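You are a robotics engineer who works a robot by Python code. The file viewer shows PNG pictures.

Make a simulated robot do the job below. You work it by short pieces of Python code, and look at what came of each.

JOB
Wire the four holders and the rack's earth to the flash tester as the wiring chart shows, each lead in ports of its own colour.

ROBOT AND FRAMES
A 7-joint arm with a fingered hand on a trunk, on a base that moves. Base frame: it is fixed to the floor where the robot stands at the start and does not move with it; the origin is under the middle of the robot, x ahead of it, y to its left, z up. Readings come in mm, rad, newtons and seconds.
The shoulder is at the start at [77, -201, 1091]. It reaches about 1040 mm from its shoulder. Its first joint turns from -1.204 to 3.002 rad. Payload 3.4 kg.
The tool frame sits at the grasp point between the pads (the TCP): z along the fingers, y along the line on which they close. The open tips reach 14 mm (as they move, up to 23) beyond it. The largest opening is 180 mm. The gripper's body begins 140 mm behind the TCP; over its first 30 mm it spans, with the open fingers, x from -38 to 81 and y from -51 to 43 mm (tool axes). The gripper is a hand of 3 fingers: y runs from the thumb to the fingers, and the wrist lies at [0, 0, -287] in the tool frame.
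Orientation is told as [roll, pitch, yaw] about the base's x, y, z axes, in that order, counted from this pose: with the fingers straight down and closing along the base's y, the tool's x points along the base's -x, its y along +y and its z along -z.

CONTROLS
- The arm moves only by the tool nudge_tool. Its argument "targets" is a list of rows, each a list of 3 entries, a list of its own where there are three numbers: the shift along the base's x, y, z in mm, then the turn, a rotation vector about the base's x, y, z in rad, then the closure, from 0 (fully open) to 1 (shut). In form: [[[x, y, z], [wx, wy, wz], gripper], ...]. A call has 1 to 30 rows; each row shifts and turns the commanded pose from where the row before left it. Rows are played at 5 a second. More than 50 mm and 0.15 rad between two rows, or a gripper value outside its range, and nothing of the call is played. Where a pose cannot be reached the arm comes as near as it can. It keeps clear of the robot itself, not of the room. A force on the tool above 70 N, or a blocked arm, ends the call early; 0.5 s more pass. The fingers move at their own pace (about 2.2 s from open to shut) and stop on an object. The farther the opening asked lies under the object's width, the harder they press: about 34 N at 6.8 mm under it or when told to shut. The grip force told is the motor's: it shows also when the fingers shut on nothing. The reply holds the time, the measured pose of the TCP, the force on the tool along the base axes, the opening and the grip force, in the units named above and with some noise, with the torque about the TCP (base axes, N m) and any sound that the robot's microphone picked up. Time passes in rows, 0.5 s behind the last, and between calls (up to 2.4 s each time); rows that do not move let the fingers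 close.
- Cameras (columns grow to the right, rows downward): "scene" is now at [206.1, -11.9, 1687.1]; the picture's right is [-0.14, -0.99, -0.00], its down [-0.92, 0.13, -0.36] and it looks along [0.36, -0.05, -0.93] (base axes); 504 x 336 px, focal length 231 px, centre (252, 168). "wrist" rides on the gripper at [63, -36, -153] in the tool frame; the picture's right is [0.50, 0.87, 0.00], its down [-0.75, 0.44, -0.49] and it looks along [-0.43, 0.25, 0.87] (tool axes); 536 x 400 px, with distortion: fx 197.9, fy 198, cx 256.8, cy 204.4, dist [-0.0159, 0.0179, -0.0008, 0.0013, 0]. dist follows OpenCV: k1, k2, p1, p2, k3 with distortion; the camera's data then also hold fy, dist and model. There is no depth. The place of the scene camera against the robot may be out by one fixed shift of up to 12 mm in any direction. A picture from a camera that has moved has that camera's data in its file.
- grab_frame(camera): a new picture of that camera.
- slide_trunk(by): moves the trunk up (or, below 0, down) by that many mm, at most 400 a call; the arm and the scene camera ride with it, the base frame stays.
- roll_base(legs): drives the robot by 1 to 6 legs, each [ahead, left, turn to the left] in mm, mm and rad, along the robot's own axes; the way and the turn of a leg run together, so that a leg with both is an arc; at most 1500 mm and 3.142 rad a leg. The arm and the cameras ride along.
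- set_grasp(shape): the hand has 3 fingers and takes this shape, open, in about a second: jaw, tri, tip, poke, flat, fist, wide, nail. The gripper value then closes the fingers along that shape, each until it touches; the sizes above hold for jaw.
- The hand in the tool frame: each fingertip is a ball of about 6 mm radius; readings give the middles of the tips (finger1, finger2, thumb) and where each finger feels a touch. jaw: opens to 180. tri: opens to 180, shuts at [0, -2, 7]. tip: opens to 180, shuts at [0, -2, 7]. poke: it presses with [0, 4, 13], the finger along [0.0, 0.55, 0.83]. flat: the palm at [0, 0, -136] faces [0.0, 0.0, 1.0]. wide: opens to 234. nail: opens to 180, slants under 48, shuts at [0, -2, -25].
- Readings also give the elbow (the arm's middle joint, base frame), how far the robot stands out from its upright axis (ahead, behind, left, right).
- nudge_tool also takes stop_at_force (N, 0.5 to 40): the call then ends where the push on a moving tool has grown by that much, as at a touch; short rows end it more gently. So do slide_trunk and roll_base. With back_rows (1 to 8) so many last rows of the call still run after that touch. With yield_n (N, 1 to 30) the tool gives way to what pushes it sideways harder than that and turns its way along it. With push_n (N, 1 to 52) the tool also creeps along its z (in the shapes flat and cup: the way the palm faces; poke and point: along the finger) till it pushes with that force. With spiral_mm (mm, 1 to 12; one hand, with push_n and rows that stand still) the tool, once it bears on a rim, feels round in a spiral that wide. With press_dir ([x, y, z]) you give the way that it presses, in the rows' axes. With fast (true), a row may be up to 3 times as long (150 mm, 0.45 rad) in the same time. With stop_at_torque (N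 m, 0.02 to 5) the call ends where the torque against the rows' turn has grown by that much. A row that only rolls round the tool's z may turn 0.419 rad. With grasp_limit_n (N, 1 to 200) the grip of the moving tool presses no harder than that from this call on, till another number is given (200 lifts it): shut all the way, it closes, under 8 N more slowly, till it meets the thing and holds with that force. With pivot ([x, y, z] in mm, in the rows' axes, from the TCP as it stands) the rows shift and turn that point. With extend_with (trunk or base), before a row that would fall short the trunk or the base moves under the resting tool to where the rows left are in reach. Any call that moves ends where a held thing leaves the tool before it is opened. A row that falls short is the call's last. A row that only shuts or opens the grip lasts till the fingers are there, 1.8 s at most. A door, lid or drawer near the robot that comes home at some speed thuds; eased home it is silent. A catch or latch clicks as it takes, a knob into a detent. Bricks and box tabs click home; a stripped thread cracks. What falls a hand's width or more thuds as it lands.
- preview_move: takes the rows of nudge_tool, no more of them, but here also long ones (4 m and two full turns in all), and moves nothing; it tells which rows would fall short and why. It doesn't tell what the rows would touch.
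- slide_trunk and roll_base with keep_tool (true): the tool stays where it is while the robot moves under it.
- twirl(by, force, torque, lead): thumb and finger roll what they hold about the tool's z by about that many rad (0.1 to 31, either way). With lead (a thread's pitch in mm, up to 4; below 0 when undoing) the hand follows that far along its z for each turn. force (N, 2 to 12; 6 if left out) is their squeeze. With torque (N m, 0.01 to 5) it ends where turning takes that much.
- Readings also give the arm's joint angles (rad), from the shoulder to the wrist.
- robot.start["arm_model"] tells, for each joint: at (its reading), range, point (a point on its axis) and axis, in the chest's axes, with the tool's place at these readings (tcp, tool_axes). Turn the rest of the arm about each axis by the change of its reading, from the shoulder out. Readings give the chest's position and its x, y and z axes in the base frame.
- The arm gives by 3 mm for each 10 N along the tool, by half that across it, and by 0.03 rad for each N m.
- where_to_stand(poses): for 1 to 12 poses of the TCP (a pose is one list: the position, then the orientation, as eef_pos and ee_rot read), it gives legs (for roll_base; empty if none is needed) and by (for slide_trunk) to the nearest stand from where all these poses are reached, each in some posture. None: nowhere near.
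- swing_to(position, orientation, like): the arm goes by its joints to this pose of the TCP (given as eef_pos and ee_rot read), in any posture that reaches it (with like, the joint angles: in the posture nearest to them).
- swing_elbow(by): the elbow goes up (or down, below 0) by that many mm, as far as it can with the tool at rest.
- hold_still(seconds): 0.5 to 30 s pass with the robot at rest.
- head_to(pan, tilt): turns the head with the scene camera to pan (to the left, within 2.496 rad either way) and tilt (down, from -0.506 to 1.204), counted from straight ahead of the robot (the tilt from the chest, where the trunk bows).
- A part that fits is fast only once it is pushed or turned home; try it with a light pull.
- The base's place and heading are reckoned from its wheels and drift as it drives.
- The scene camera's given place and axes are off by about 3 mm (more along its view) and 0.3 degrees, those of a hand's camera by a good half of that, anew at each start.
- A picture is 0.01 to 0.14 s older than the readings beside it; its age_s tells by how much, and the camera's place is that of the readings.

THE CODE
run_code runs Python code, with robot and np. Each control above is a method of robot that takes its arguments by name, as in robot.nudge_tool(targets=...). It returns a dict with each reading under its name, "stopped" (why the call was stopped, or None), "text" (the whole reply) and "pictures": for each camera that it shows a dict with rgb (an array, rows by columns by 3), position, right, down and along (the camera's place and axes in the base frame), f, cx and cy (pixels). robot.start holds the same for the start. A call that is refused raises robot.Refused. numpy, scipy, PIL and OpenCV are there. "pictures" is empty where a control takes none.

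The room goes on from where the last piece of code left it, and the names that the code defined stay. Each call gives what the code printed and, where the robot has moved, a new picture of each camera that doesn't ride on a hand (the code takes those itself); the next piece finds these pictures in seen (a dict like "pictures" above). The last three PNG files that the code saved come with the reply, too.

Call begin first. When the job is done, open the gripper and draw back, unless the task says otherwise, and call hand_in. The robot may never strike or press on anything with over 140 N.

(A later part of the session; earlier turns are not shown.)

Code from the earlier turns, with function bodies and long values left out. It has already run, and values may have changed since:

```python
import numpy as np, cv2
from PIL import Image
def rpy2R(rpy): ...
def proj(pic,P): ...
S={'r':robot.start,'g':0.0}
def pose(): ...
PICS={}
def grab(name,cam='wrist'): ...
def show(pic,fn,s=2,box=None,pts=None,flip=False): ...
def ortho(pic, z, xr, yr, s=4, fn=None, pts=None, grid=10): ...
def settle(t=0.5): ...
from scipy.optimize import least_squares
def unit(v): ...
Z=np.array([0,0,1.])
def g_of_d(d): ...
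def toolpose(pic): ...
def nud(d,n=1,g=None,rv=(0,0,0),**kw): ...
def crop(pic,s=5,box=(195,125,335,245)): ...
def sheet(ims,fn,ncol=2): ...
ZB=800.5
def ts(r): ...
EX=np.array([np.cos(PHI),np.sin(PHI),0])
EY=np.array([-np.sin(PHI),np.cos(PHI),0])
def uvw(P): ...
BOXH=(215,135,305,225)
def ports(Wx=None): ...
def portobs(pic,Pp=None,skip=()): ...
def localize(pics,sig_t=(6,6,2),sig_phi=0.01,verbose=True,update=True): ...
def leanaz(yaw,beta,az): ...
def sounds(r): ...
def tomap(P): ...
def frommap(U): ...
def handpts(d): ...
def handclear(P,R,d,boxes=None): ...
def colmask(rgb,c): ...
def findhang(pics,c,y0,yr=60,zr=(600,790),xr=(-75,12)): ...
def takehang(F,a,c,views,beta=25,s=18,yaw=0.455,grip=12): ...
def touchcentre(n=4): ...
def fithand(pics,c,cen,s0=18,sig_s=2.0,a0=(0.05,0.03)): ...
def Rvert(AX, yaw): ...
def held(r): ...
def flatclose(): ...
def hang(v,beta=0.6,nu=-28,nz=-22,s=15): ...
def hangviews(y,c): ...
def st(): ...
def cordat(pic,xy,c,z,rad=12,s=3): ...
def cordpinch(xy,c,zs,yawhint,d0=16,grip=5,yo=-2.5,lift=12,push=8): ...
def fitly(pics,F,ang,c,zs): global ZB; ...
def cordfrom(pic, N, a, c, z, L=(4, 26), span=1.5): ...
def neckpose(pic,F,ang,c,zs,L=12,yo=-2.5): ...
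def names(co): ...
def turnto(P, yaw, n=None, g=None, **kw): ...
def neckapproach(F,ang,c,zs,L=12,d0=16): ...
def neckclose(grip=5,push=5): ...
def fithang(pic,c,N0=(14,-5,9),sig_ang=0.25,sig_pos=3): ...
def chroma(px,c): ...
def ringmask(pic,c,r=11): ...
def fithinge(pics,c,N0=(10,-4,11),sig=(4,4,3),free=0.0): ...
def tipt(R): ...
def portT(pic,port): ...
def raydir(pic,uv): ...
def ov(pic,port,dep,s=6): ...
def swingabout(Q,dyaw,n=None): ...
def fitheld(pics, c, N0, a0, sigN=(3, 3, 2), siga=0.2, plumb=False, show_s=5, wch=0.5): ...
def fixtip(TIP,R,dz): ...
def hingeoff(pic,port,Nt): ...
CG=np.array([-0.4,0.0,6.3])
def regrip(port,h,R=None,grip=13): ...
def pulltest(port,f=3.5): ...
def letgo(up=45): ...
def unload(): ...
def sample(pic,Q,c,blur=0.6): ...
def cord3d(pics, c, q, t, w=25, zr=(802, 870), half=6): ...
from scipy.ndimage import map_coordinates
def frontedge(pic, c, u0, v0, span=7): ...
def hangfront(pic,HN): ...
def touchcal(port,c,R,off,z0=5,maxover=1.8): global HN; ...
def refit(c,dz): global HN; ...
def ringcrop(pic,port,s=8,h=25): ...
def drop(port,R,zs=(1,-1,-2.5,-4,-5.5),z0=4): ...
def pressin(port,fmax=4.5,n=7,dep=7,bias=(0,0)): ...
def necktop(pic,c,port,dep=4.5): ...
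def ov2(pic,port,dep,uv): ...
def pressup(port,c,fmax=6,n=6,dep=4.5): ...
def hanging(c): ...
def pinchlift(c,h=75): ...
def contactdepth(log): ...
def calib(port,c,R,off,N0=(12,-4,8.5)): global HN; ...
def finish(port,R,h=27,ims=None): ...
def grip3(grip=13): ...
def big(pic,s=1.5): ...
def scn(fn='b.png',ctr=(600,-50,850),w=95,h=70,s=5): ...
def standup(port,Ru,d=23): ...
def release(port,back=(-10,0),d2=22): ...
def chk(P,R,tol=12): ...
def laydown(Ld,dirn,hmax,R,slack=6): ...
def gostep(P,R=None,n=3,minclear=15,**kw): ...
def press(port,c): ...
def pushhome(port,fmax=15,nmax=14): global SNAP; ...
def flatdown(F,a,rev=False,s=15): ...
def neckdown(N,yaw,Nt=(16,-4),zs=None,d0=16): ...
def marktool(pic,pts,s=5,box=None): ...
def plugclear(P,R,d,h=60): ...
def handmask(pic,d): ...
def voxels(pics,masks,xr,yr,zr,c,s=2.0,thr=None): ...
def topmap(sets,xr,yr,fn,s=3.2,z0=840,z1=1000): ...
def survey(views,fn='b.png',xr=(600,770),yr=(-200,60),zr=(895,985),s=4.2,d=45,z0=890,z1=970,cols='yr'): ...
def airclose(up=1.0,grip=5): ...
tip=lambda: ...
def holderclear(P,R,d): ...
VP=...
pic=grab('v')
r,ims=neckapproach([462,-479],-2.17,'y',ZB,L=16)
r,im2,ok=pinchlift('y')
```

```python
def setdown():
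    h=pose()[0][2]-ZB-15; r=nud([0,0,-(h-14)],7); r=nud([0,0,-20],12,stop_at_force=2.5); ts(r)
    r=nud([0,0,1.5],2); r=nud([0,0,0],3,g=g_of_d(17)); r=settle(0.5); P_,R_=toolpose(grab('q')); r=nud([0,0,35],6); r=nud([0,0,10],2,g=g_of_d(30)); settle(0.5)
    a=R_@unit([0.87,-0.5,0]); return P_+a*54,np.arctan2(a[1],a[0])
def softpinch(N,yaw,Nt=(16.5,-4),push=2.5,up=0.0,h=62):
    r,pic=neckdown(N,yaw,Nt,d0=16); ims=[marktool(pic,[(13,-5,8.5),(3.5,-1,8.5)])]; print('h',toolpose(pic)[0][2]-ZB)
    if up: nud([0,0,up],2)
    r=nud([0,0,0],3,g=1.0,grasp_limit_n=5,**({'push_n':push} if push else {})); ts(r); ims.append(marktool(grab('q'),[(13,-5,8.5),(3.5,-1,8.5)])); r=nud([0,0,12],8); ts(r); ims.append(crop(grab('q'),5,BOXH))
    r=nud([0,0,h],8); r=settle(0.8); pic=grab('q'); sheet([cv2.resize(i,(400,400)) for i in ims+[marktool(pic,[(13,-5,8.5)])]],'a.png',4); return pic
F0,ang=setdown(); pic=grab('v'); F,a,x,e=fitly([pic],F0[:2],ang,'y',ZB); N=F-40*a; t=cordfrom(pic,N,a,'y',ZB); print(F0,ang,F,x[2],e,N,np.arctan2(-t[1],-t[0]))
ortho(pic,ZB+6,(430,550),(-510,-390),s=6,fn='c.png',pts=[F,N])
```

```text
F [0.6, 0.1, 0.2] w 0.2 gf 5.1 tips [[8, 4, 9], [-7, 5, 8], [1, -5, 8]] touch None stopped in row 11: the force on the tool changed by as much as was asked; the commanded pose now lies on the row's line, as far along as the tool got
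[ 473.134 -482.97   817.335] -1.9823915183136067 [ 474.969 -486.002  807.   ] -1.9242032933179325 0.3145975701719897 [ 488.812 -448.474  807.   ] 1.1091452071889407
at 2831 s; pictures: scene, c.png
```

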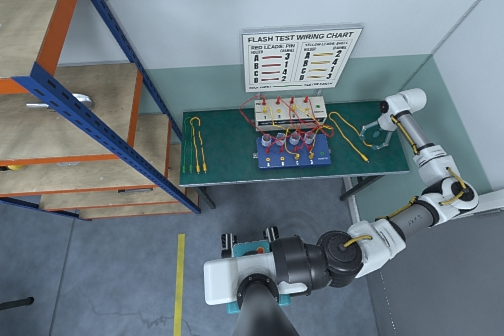

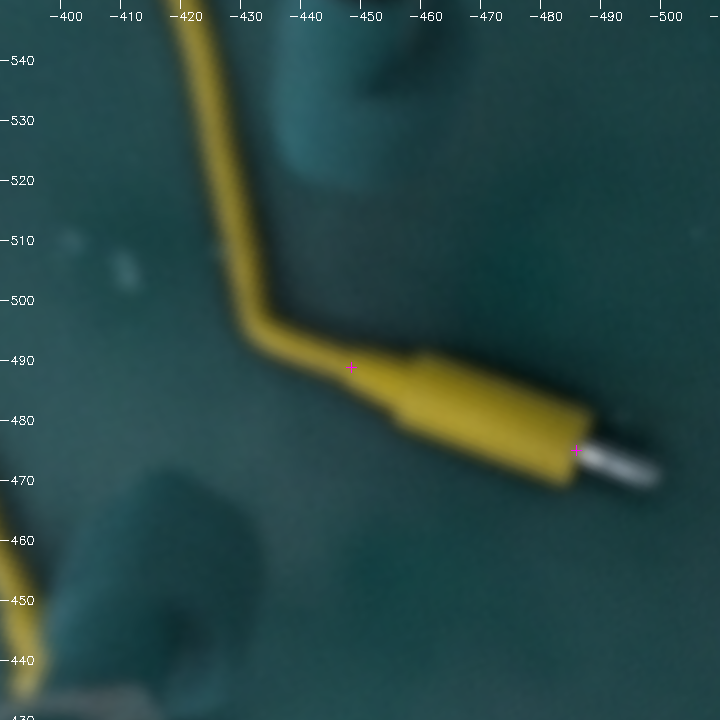

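```python
pic=softpinch(N,0.68,Nt=(17.5,-9),push=2.5); show(pic,'b.png',2); st()
```

```text
err [0.946 0.91  5.803]
F [0.2, -0.3, 0.4] w 20.3 gf 0.0 tips [[13, 8, 6], [-14, 8, 7], [0, -16, 7]] touch None stopped in row 11: the force on the tool changed by as much as was asked; the commanded pose now lies on the row's line, as far along as the tool got
err [ 0.65   1.425 -1.277]
h 14.022684828778665
F [-1.7, -1.4, 3.4] w 0.3 gf 5.1 tips [[8, 4, 9], [-3, 3, 8], [0, -7, 8]] touch [[7.1, 4.1, 15.5], None, None] 
F [-0.1, 0.0, -0.6] w 0.3 gf 5.1 tips [[8, 4, 8], [-2, 4, 8], [0, -7, 8]] touch None 
tcp [496.3, -429.9, 889.0] [0.002, 0.005, 0.676] elbow [129.7, -369.4, 1202.6] q [1.229, 1.34, -1.244, 1.485, 1.482, -1.522, -2.117] chest [3.4, 191.2, 1238.0] base [-13.5, 198.6, -0.002] out [557.0, 280.0, 270.0, 721.0] clr (147, 'sidewall', 3) F [0.6, 0.1, -0.3]
at 2844 s; pictures: scene, a.png, b.png
```

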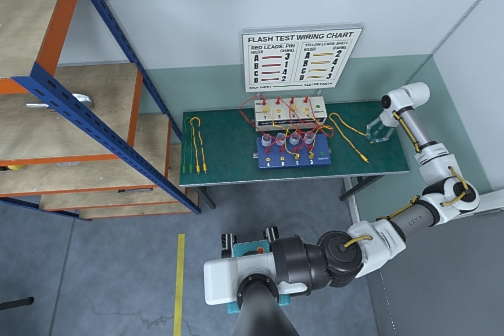

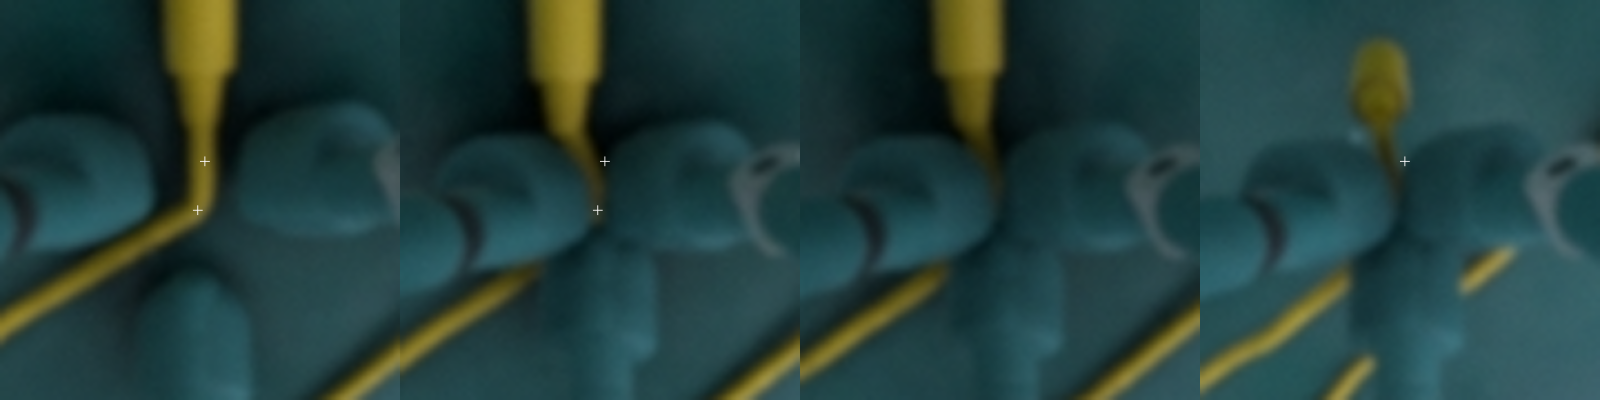

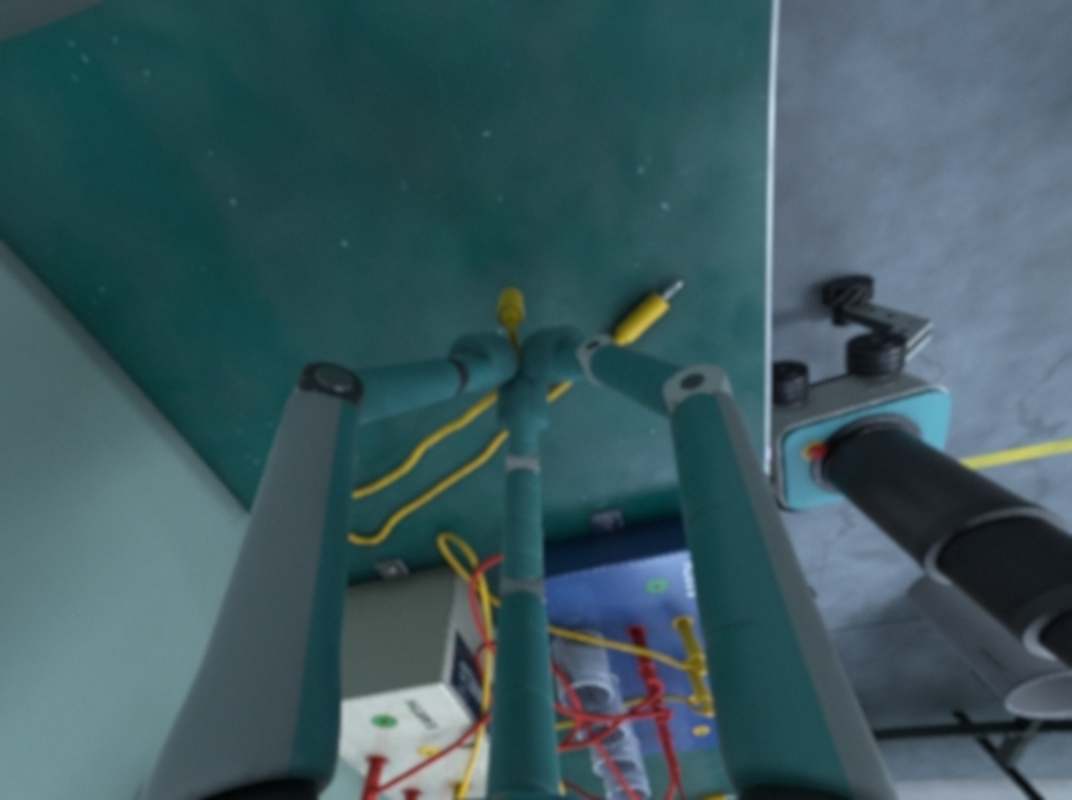

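```python
c='y'; HN=np.array([16,-13,9.5]); x,e,ims=fithinge([grab('q')],c,N0=HN,sig=(6,6,0.02)); print(x[:3].round(1),round(e,2))
r=gostep([480,-370,900],rpy2R([0,0,0.45]),n=1,step=12,astep=0.06,stop_at_force=2.5); settle(1.0); x,e,im2=fithinge([grab('q')],c,N0=HN,sig=(6,6,0.02)); print(x[:3].round(1),round(e,2)); ims+=im2
r=gostep([480,-340,980],rpy2R([0,0,0.3]),n=1,step=12,astep=0.06,stop_at_force=2.5); settle(1.0); pic=grab('q'); x,e,im2=fithinge([pic],c,N0=HN,sig=(6,6,0.02)); print(x[:3].round(1),round(e,2)); ims+=im2; ts(S['r'])
sheet([cv2.resize(i,(400,400)) for i in ims],'a.png',3); show(pic,'b.png',2); scn('c.png',(560,-220,880),85,65,6)
```

```text
[ 17.6 -13.1   9.5] 0.72
[ 17.2 -12.5   9.5] 1.56
[ 17.6 -12.3   9.5] 1.14
F [0.5, 0.1, -0.7] w 0.3 gf 4.8 tips [[8, 4, 8], [-2, 4, 8], [0, -7, 8]] touch None
at 2854 s; pictures: scene, a.png, b.png, c.png
```

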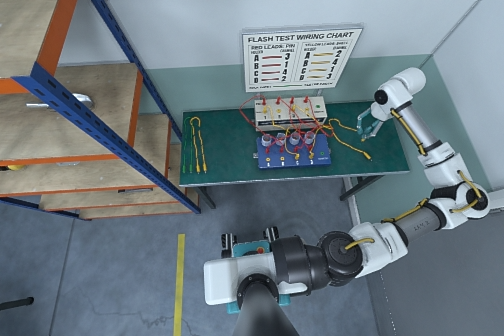

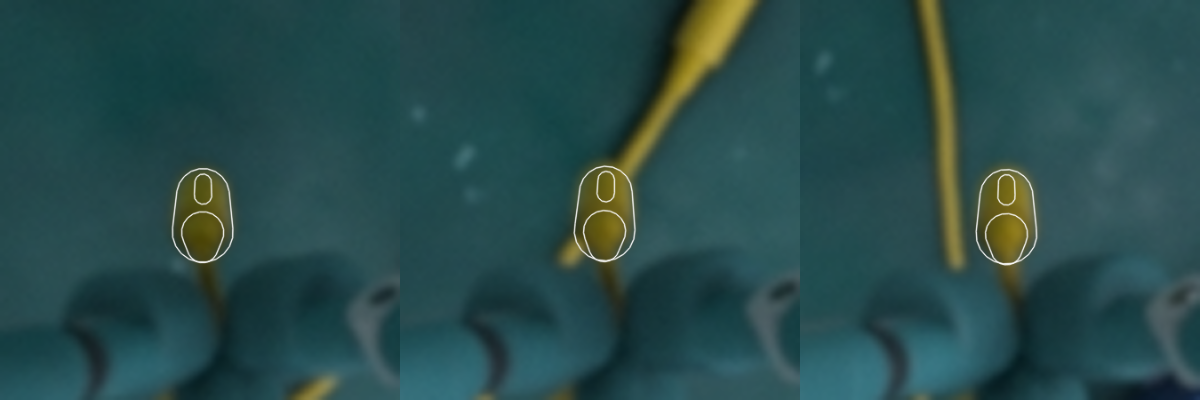

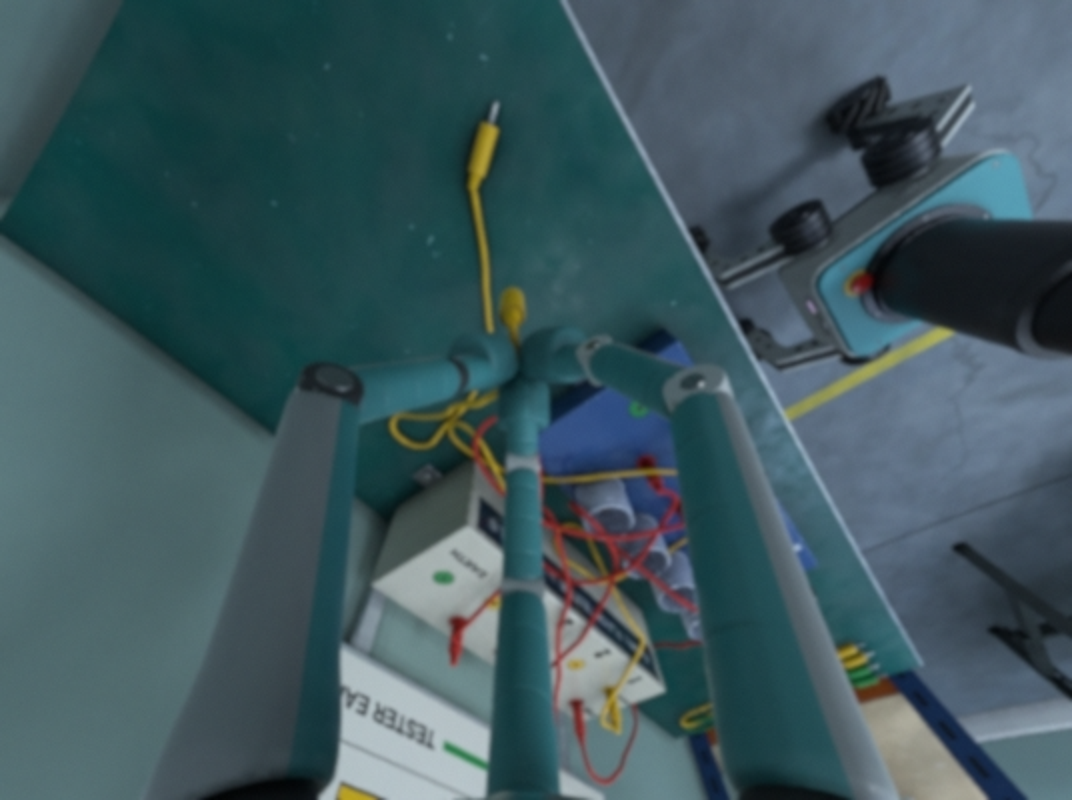

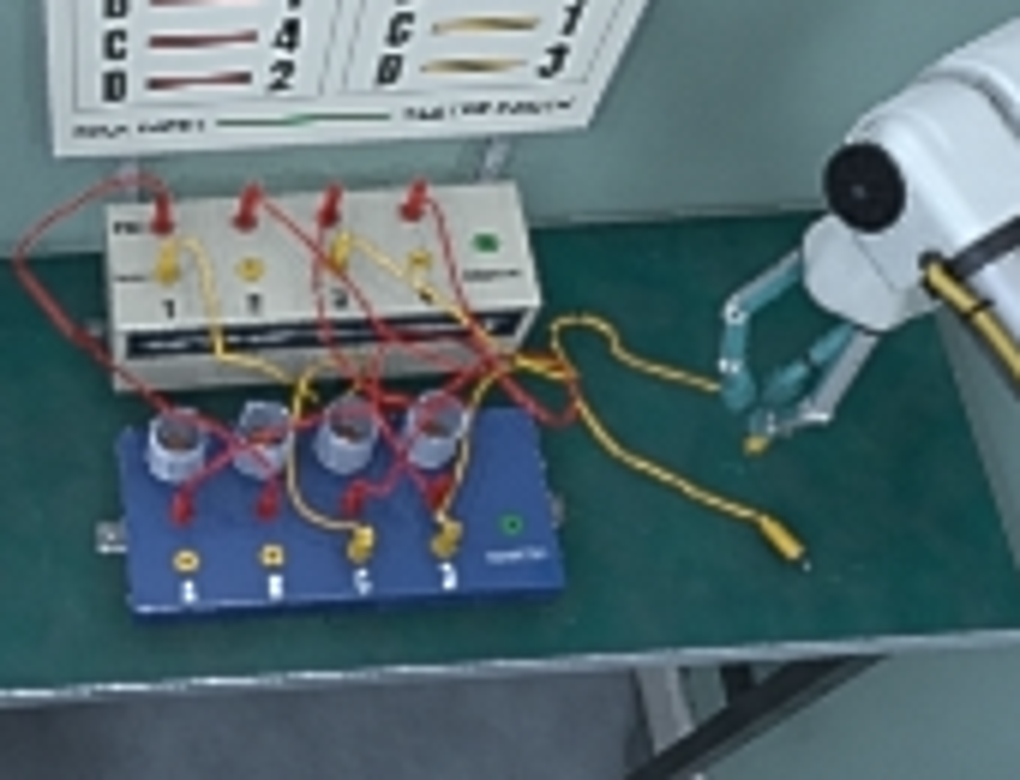

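```python
r=gostep([470,-390,1110],rpy2R([0,0,0.2]),n=2,step=13,astep=0.06,stop_at_force=2.5); scn('a.png',(560,-220,880),85,65,6); st()
r=gostep([455,-240,1100],leanaz(0.1,0.1,-2.5),n=2,step=13,astep=0.06,stop_at_force=2.5); scn('b.png',(560,-220,880),85,65,6); show(grab('w'),'c.png',2); st()
```

```text
tcp [470.0, -391.0, 1111.9] [-0.007, 0.004, 0.201] elbow [136.3, -369.2, 1252.1] q [1.553, 1.344, -1.075, 1.616, 1.566, -2.018, -1.51] chest [2.1, 191.4, 1241.6] base [-13.4, 198.6, -0.002] out [531.0, 280.0, 270.0, 657.0] clr (171, 'sidewall', 0) F [-0.2, -0.2, -0.2]
tcp [454.1, -241.2, 1097.9] [0.052, -0.083, 0.091] elbow [114.3, -377.3, 1246.5] q [1.484, 1.396, -1.016, 2.042, 1.749, -1.866, -0.995] chest [2.7, 191.4, 1241.0] base [-13.5, 198.6, -0.002] out [513.0, 280.0, 270.0, 658.0] clr (165, 'sidewall', 1) F [0.0, -0.2, -0.3]
at 2869 s; pictures: scene, a.png, b.png, c.png
```

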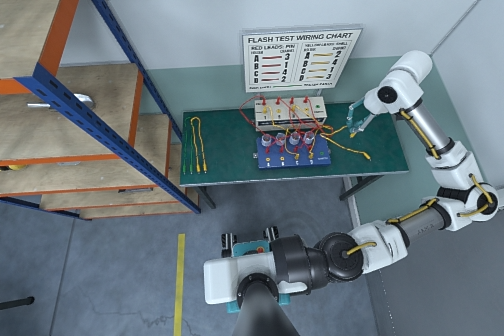

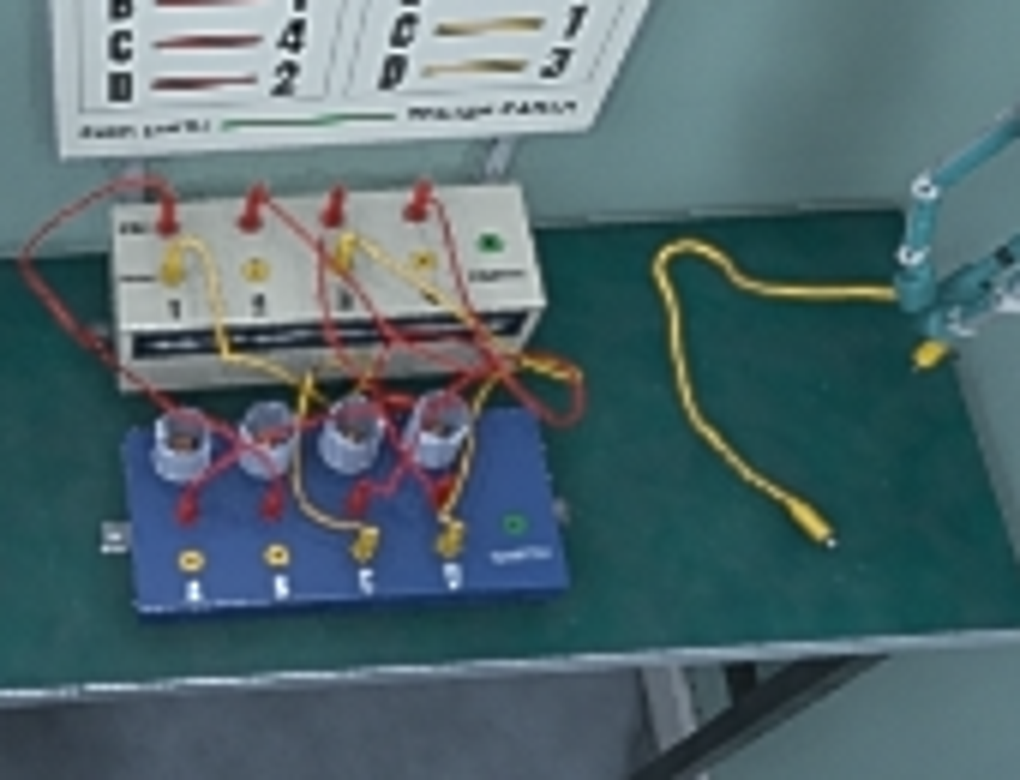

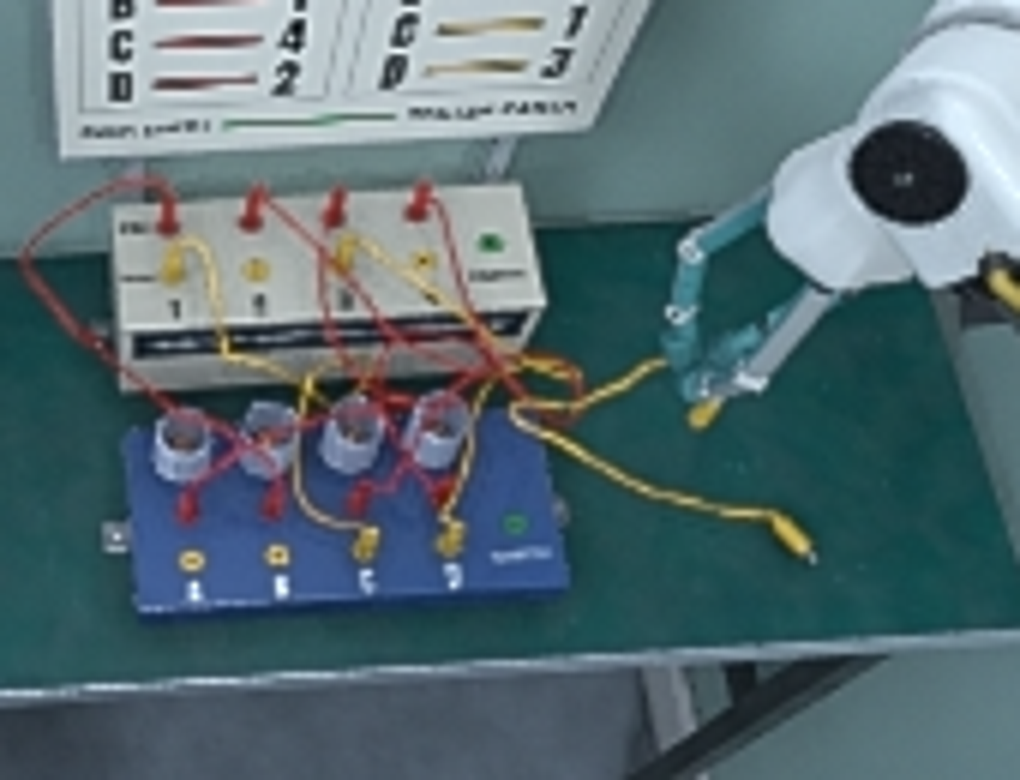

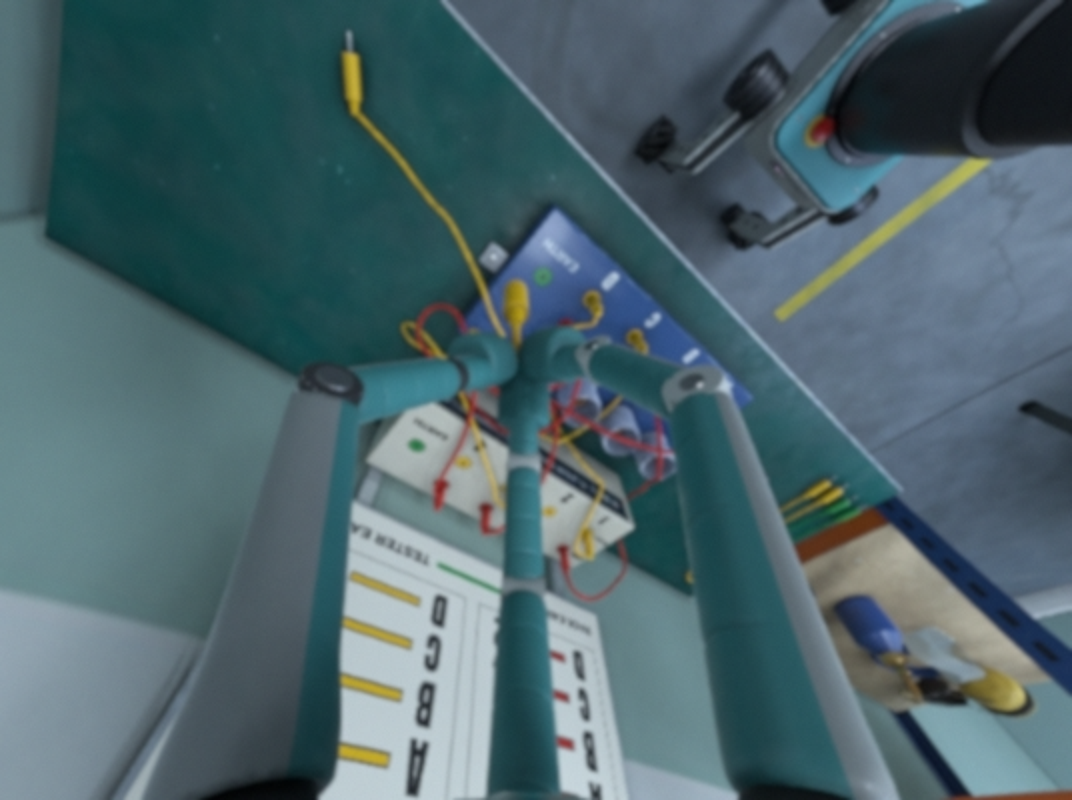

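```python
print([j['range'] for j in robot.start['arm_model']['joints']] if 'joints' in robot.start['arm_model'] else robot.start['arm_model'].keys())
port='By'; T=ports()[port]; yaw=0.1; Rl=leanaz(yaw,0.35,yaw-2.55); HN=np.array([17.5,-12.5,9.5]); off=-EY*25+EX*2
for P_ in (T+Z*36-Rl@HN,T+Z*54+off-Rl@HN): print(handclear(P_,Rl,7),plugclear(P_,Rl,7,h=45))
r=gostep([470,-110,1040],leanaz(0.1,0.2,-2.5),n=2,step=12,astep=0.05,stop_at_force=2.5)
r=gostep(T+off+Z*125-Rl@HN,Rl,n=2,step=10,astep=0.05,stop_at_force=2.5); localize([grab('q')]); T=ports()[port]
r=gostep(T+off+Z*78-Rl@HN,Rl,n=1,step=8,stop_at_force=2.5); st(); show(grab('w'),'c.png',2); scn('b.png',(520,-170,850),85,65,6)
```

```text
dict_keys(['at', 'range', 'point', 'axis', 'slides', 'tcp', 'tool_axes'])
(35.8, 'rackbody') (12.6, 'Br')
(48.9, 'rack') (15.6, 'Br')
ports [['Ay', 'By', 'Tg']] shift [ 0.303  0.622 -0.407  0.   ] rms px 0.01
tcp [481.3, -17.2, 930.1] [0.202, -0.29, 0.072] elbow [163.3, -355.6, 1185.2] q [1.185, 1.232, -1.269, 2.398, 1.244, -1.292, -0.513] chest [1.8, 194.1, 1241.5] base [-13.5, 198.6, -0.002] out [524.0, 280.0, 270.0, 632.0] clr (158, 'rack', 4) F [-0.4, -0.1, -0.1]
at 2887 s; pictures: scene, c.png, b.png
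```

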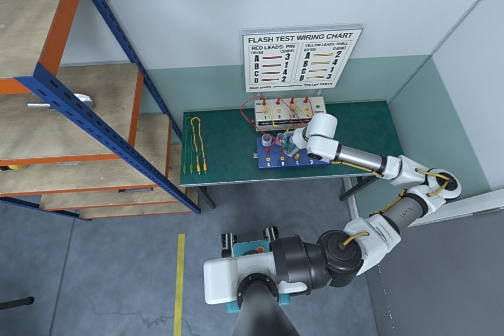

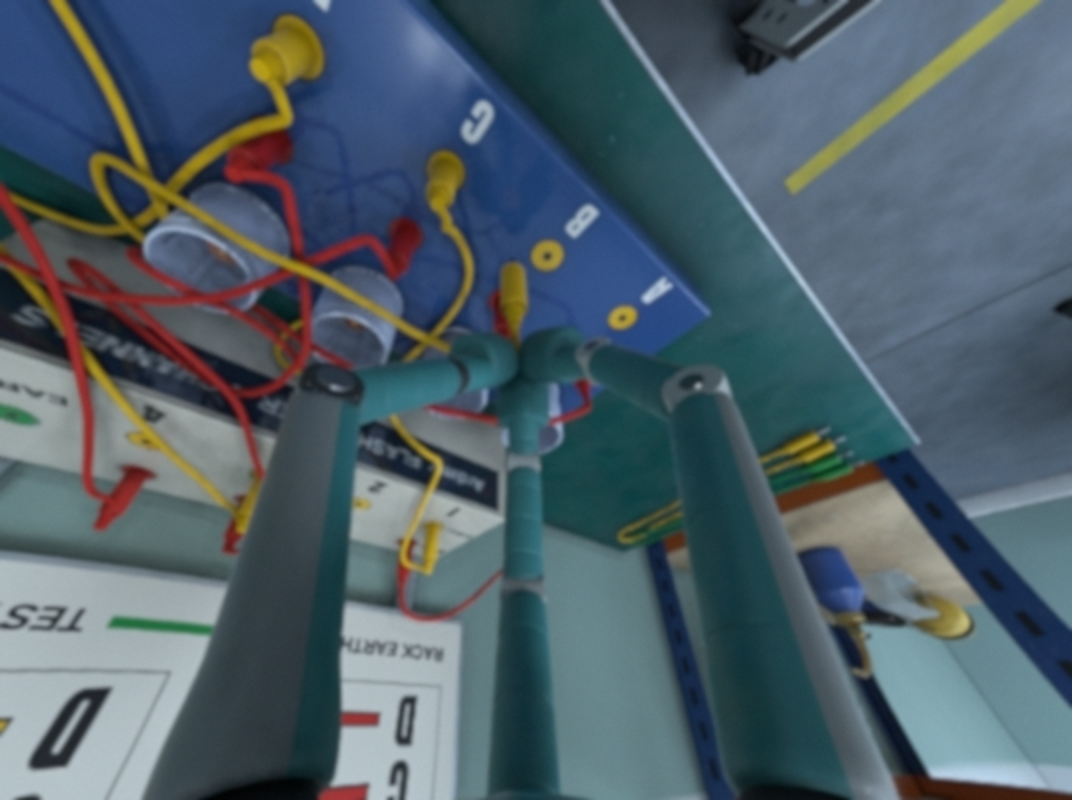

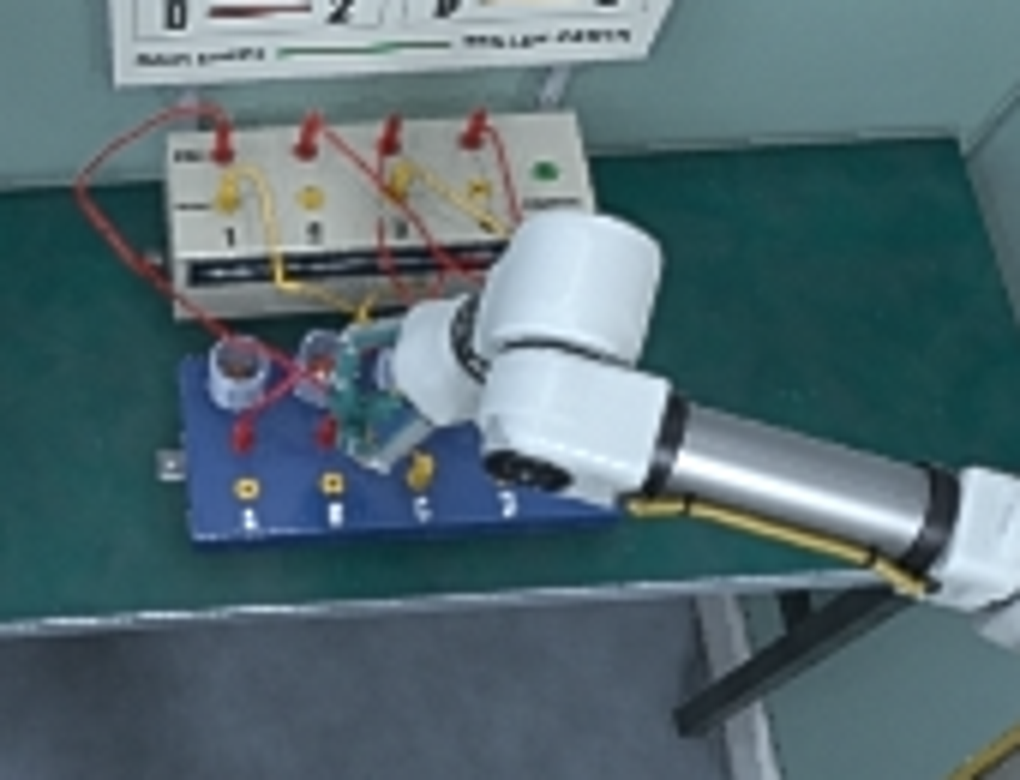

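```python
ims=calib(port,c,Rl,off,N0=tuple(HN)); sheet([cv2.resize(i,(400,400)) for i in ims],'a.png',3); localize([grab('q')])
r,d,pic,im2=drop(port,Rl); sheet([cv2.resize(i,(300,300)) for i in im2],'b.png',3); Image.fromarray(cv2.resize(ov(pic,port,3.5),(500,500))).save('c.png'); st(); localize([pic],update=False)
```

```text
hinge [ 17.2 -11.3   9.5] 1.19
model 255.9 131.3 seen [256.7 132.3]
[ 3.05 -0.38 -0.5   0.3 ]
[ 1.18 -0.51  0.2   0.3 ]
[ 0.02 -0.93  0.9   0.4 ]
contact at 1.19
hinge [ 17.  -11.2  11.2] -> [ 16.5 -12.5  11.2] 1.04
ports [['Ay', 'By']] shift [-1.269 -0.671 -0.243  0.003] rms px 0.02
[ 0.04 -0.47  3.06]
[-1.06 -0.41  0.28] [0.5, 0.4, -0.5]
[-0.83 -0.35  0.01] [-0.4, -0.2, 0.3]
[ 0.5   0.45 -2.56] [0.3, -0.6, 0.2]
[-0.41 -0.18 -4.63] [-0.3, -1.3, 1.2]
[ 1.43 -0.04 -5.4 ] [0.2, 0.1, 0.5]
tcp [477.5, 9.9, 903.1] [0.202, -0.292, 0.072] elbow [179.4, -345.1, 1167.8] q [1.176, 1.18, -1.346, 2.407, 1.147, -1.271, -0.44] chest [4.1, 193.8, 1238.2] base [-13.5, 198.6, -0.002] out [521.0, 280.0, 270.0, 621.0] clr (137, 'rack', 4) F [0.2, 0.1, 0.5]
ports [[]] shift [0. 0. 0. 0.] rms px None
at 2908 s; pictures: scene, a.png, b.png, c.png
```

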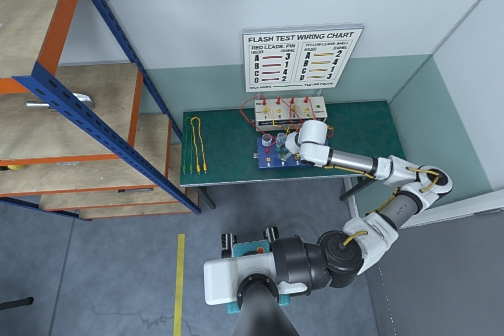

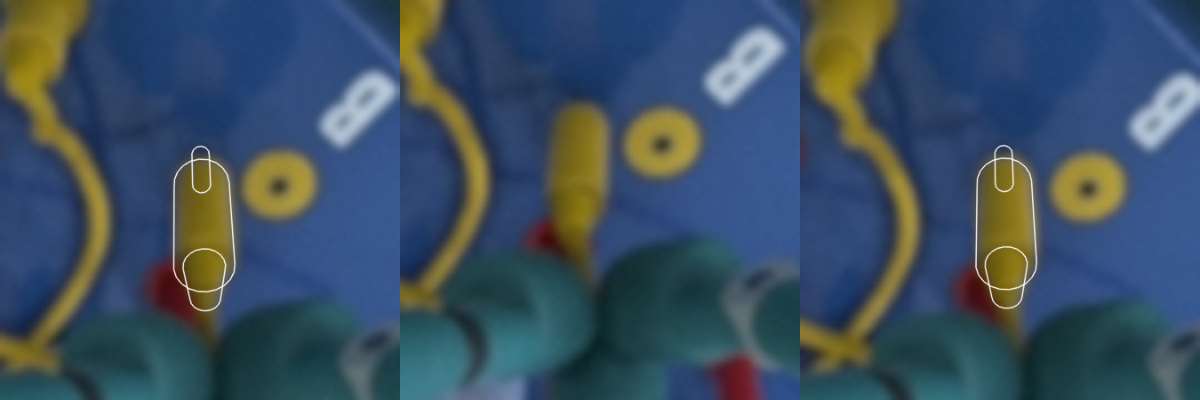

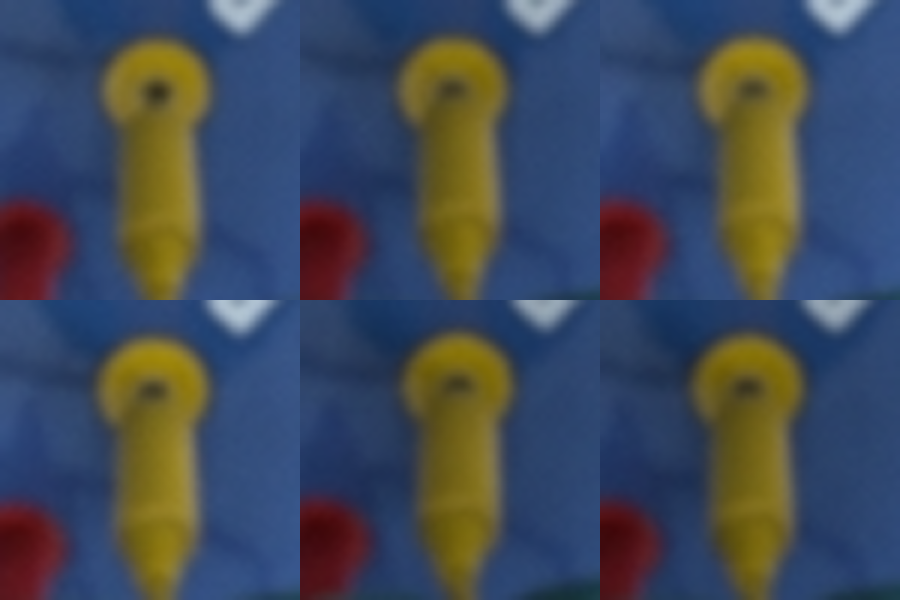

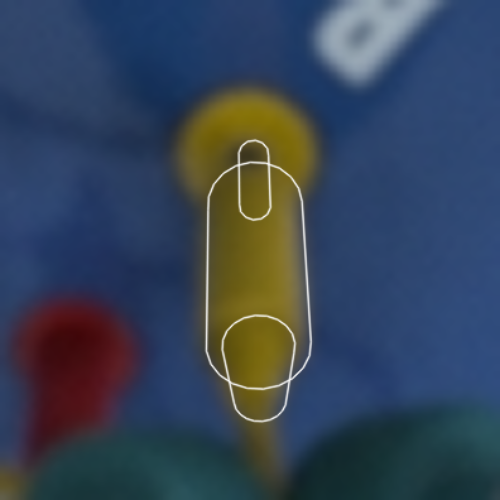

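```python
def ringfeat(px,c):
    px=px.astype(np.float32); return {'r':px[...,0]-px[...,1],'y':px[...,0]-px[...,2],'g':px[...,1]-0.5*(px[...,0]+px[...,2])}[c]
def ringedges(pic,C,c,span=1.75,n=29):
    f=ringfeat(pic['rgb'],c); v=pic['position']-C; a0=np.arctan2(v[1],v[0]); rs_=np.arange(5,14.01,0.25); out=[]
    for th in a0+np.linspace(-span,span,n):
        e=np.array([np.cos(th),np.sin(th),0]); uv=proj(pic,C+rs_[:,None]*e)
        if uv.min()<1 or uv[:,0].max()>534 or uv[:,1].max()>398: continue
        g=map_coordinates(f,[uv[:,1],uv[:,0]],order=1); hi=np.median(g[(rs_>=5.5)&(rs_<=7)]); o_=g[rs_>=12]; lo=np.median(o_)
        if hi-lo<(14 if c=='g' else 28) or np.ptp(o_)>0.3*(hi-lo): continue
        k=np.where((g[:-1]>=(hi+lo)/2)&(g[1:]<(hi+lo)/2))[0]
        if len(k)!=1: continue
        k=k[0]; out.append((th,rs_[k]+0.25*(g[k]-(hi+lo)/2)/(g[k]-g[k+1])))
    return np.array(out)
RR={'y':9.0,'r':9.0,'g':9.0}
def arcfit(pic,C,c,free=False):
    C=np.array(C,float)
    for it in range(3):
        E=ringedges(pic,C,c)
        if len(E)<14 or np.ptp(E[:,0])<2.0: return None
        A=np.c_[np.cos(E[:,0]),np.sin(E[:,0])]; s_=least_squares(lambda x:(A@x[:2]+(x[2] if free else RR[c])-E[:,1])/0.2,[0,0,9.] if free else [0,0.],loss='soft_l1'); C[:2]+=s_.x[:2]
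    rms=float(np.sqrt(np.mean(s_.fun**2))*0.2)
    return (C,rms,len(E),s_.x[2] if free else RR[c]) if rms<0.4 else None
for p_ in VP+[PICS['q']]:
    for n,uv,dq in portobs(p_):
        C=ports()[n]+dq; a_=arcfit(p_,C,n[1]); E=ringedges(p_,C,n[1]); print(n,None if a_ is None else ((a_[0]-C)[:2].round(2),round(a_[1],2),a_[2]),np.median(E[:,1]).round(2) if len(E) else None,int(np.linalg.norm(p_['position']-C)))
a_=arcfit(pic,ports()[port],'y'); print('target',a_ and ((a_[0]-ports()[port]).round(2),a_[1:]))
```

```text
4y (array([0.27, 0.03]), 0.16, 29) 8.8 286
Rg (array([0.13, 0.2 ]), 0.08, 29) 9.08 355
Tg (array([ 0.56, -0.29]), 0.26, 29) 8.61 292
2y (array([0.12, 0.12]), 0.25, 29) 8.82 314
4y (array([0.34, 0.  ]), 0.08, 29) 8.82 281
Tg (array([ 0.54, -0.08]), 0.21, 29) 8.68 291
4y (array([-0.05, -0.12]), 0.11, 29) 8.95 288
Rg (array([0.3 , 0.53]), 0.09, 29) 9.15 375
Tg (array([ 0.01, -0.08]), 0.23, 29) 8.76 319
By (array([0.37, 0.12]), 0.23, 29) 9.29 347
2y (array([0.08, 0.03]), 0.1, 29) 8.91 315
Rg (array([0.16, 0.7 ]), 0.11, 29) 9.24 391
Tg (array([0.03, 0.03]), 0.22, 29) 8.82 371
Ay (array([-0.13, -0.51]), 0.06, 29) 9.24 331
By (array([-0.09, -0.47]), 0.11, 29) 9.26 307
2y (array([-0.32,  0.02]), 0.13, 29) 9.02 346
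Ay (array([0.19, 0.3 ]), 0.08, 29) 9.2 309
By (array([0.11, 0.49]), 0.06, 29) 9.21 323
2y (array([-0.19,  0.16]), 0.16, 29) 8.96 338
Ay (array([-0.25, -0.32]), 0.12, 29) 9.14 266
By (array([-0.36, -0.13]), 0.06, 24) 9.26 231
target (array([-0.25, -1.29,  0.  ]), (0.10607535654275338, 29, 9.0))
at 2908 s; pictures: none, as the robot has not moved
```

```python
portobs0=portobs; ARC=set()
def portobs(pic,Pp=None,skip=()):
    obs=portobs0(pic,Pp,skip); Pp=Pp or ports(); have={o[0] for o in obs}
    for n in ARC-have:
        C=Pp[n]
        if (C-pic['position'])@pic['along']<60: continue
        RR[n[1]]=9.2 if n[0] in 'ABCDR' else (8.7 if n[1]=='g' else 8.88); a_=arcfit(pic,C,n[1])
        if a_ is not None and a_[2]>=18 and a_[1]<0.3 and np.linalg.norm(a_[0]-C)<4.5: obs.append((n,proj(pic,a_[0])[0],a_[0]-C))
    return obs
def press2(port,c,n1=2,bias=(0,0)):
    r,d,pic,ims=pressin(port,n=n1,dep=4,fmax=3,bias=bias)
    r,pic,im2=pressup(port,c,n=8,dep=4.5,fmax=4); r,pic,im3=pressup(port,c,n=5,dep=6,fmax=5.5)
    sheet([cv2.resize(i,(450,450)) for i in (ims[-1],im2[-1],im3[-1])],'a.png',3); return r,pic
ARC={port}; localize([grab('q')]); r,d,pic,ims=pressin(port,n=2,dep=4,fmax=3); sheet([cv2.resize(i,(450,450)) for i in ims],'a.png',3); print(necktop(pic,c,port,4)[0])
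```

```text
ports [['By']] shift [ 0.005 -1.053 -0.038  0.   ] rms px 0.0
[ 0.3  0.1 -7.6] [-0.3, -0.4, -0.5] None
[ 0.2 -0.3 -8.5] [-0.9, -0.9, 0.6] None
[0.841 0.24 ]
at 2911 s; pictures: scene, a.png
```

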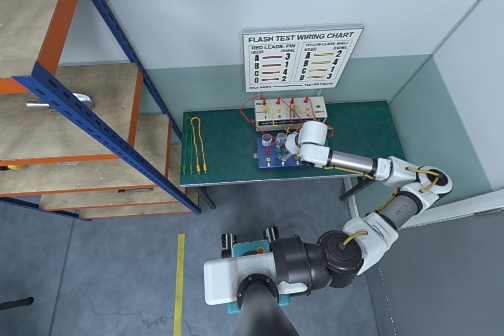

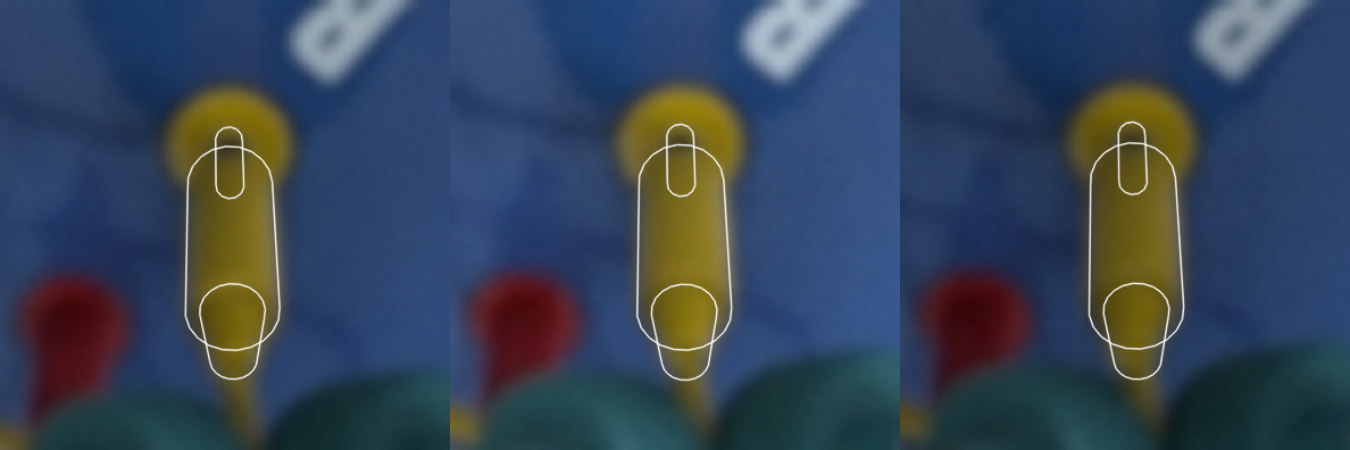

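```python
r,pic,im2=pressup(port,c,n=8,dep=4.5,fmax=4); sheet([cv2.resize(i,(300,300)) for i in im2],'a.png',5); st()
```

```text
0 off [1.2 0.5] h 63.2 [-0.9, -0.9, 0.6] None
1 off [-0.6 -0.3] h 59.3 [0.7, 0.6, -0.2] None
2 off [ 0.2 -1.1] h 55.6 [-0.4, -0.5, 0.4] None
3 off [-0.4 -0.5] h 54.3 [-0.5, -0.3, 1.2] None
4 off [1.4 1.7] h 53.6 [1.4, 0.7, 0.5] None
5 off [-0.1  0.1] h 50.3 [-0.4, 0.0, 0.7] None
6 off [0.8 0.1] h 49.0 [0.2, -0.5, 1.2] None
7 off [0.3 1.5] h 46.4 [-0.8, -0.9, 1.2] None
8 off [0.8 3.5] h 44.8 [0.2, 1.2, 2.0] None
tcp [473.9, 6.3, 880.0] [0.202, -0.292, 0.072] elbow [179.0, -344.5, 1163.4] q [1.129, 1.185, -1.367, 2.398, 1.087, -1.236, -0.442] chest [3.9, 193.9, 1238.2] base [-13.5, 198.6, -0.002] out [517.0, 280.0, 270.0, 621.0] clr (121, 'rack', 4) F [0.2, 1.2, 2.0]
at 2922 s; pictures: scene, a.png
```

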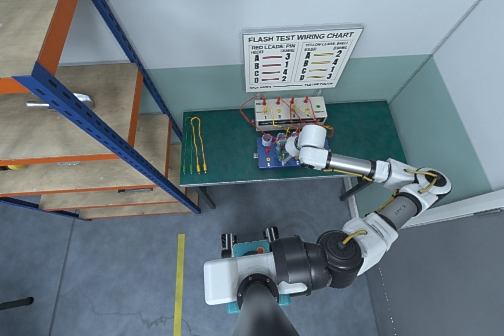

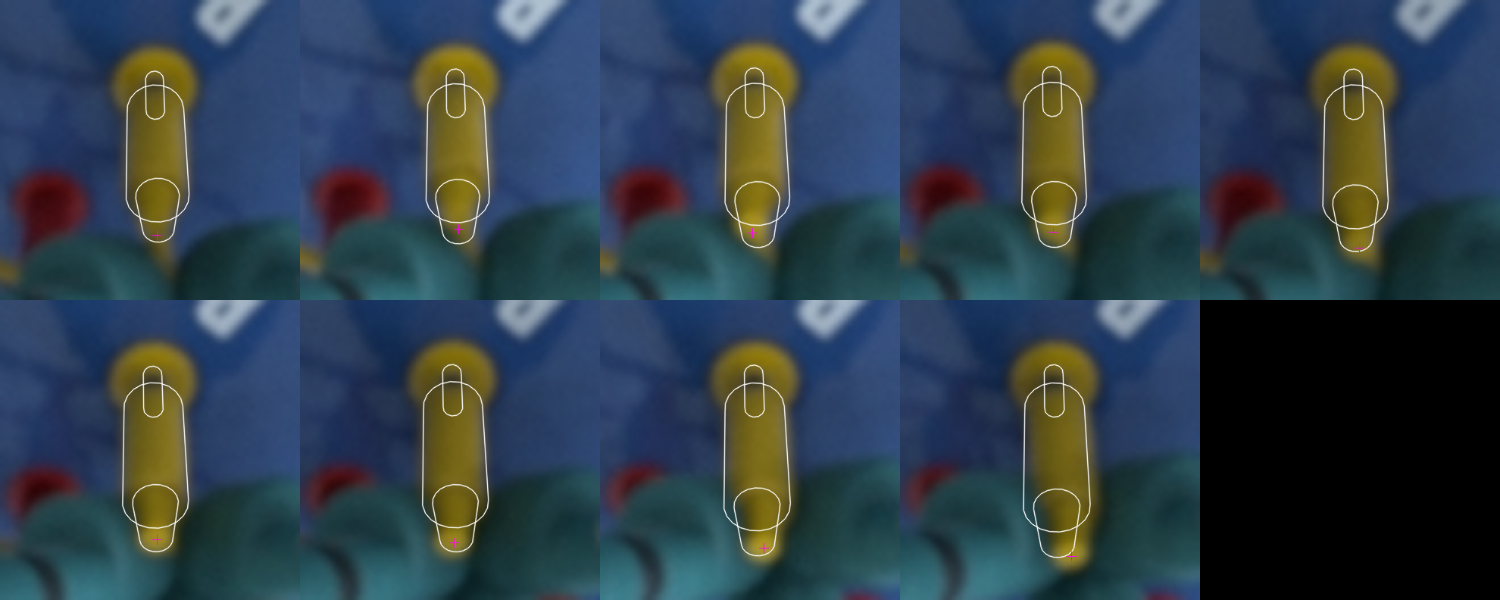

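```python
r,pic,im2=pressup(port,c,n=7,dep=6,fmax=5); sheet([cv2.resize(i,(300,300)) for i in im2],'a.png',4); st()
```

```text
0 off [2.  4.4] h 44.8 [0.2, 1.2, 2.0] None
1 off [-0.7  1. ] h 45.0 [0.3, 0.2, 1.1] None
2 off [0.9 1.1] h 42.5 [1.1, 0.5, 3.6] None
3 off [-0.9 -0.7] h 39.5 [-0.1, 0.2, 5.3] [[7.1, 0.7, 6.5], None, None]
tcp [471.5, 0.6, 878.7] [0.201, -0.292, 0.071] elbow [170.0, -347.1, 1160.5] q [1.119, 1.199, -1.368, 2.396, 1.082, -1.22, -0.452] chest [2.1, 193.6, 1238.3] base [-13.5, 198.6, -0.002] out [516.0, 280.0, 270.0, 624.0] clr (120, 'rack', 4) F [-0.1, 0.2, 5.3]
at 2927 s; pictures: scene, a.png
```

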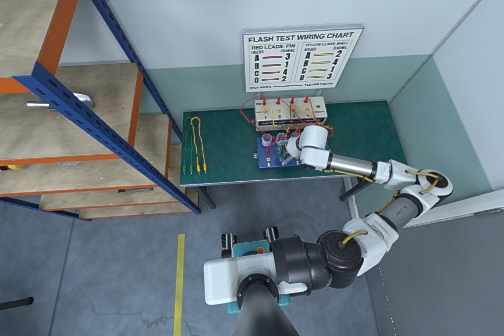

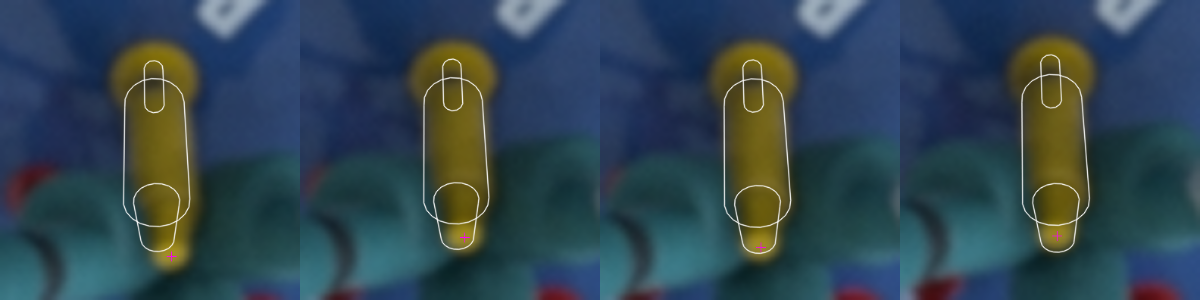

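```python
Ru=leanaz(0.15,0.05,np.pi); print(plugclear(T+Z*17-Ru@CG,Ru,17,h=48))
pic,im2=standup(port,Ru,d=17); sheet([cv2.resize(i,(450,450)) for i in im2],'a.png',2); st(); show(pic,'b.png',2); print([o[0] for o in portobs(pic)]); localize([pic])
```

```text
(10.6, 'Br')
[0.4, -0.3, 0.3] None
tcp [465.7, -5.3, 888.6] [-0.005, -0.048, 0.152] elbow [244.7, -306.9, 1164.0] q [1.272, 0.99, -1.379, 2.269, 1.321, -1.602, -0.473] chest [4.3, 193.8, 1237.3] base [-13.4, 198.6, -0.002] out [532.0, 280.0, 270.0, 583.0] clr (121, 'rack', 4) F [0.4, -0.3, 0.3]
['Ay', 'By']
ports [['Ay', 'By']] shift [ 0.134  1.057  0.854 -0.003] rms px 0.04
at 2932 s; pictures: scene, a.png, b.png
```

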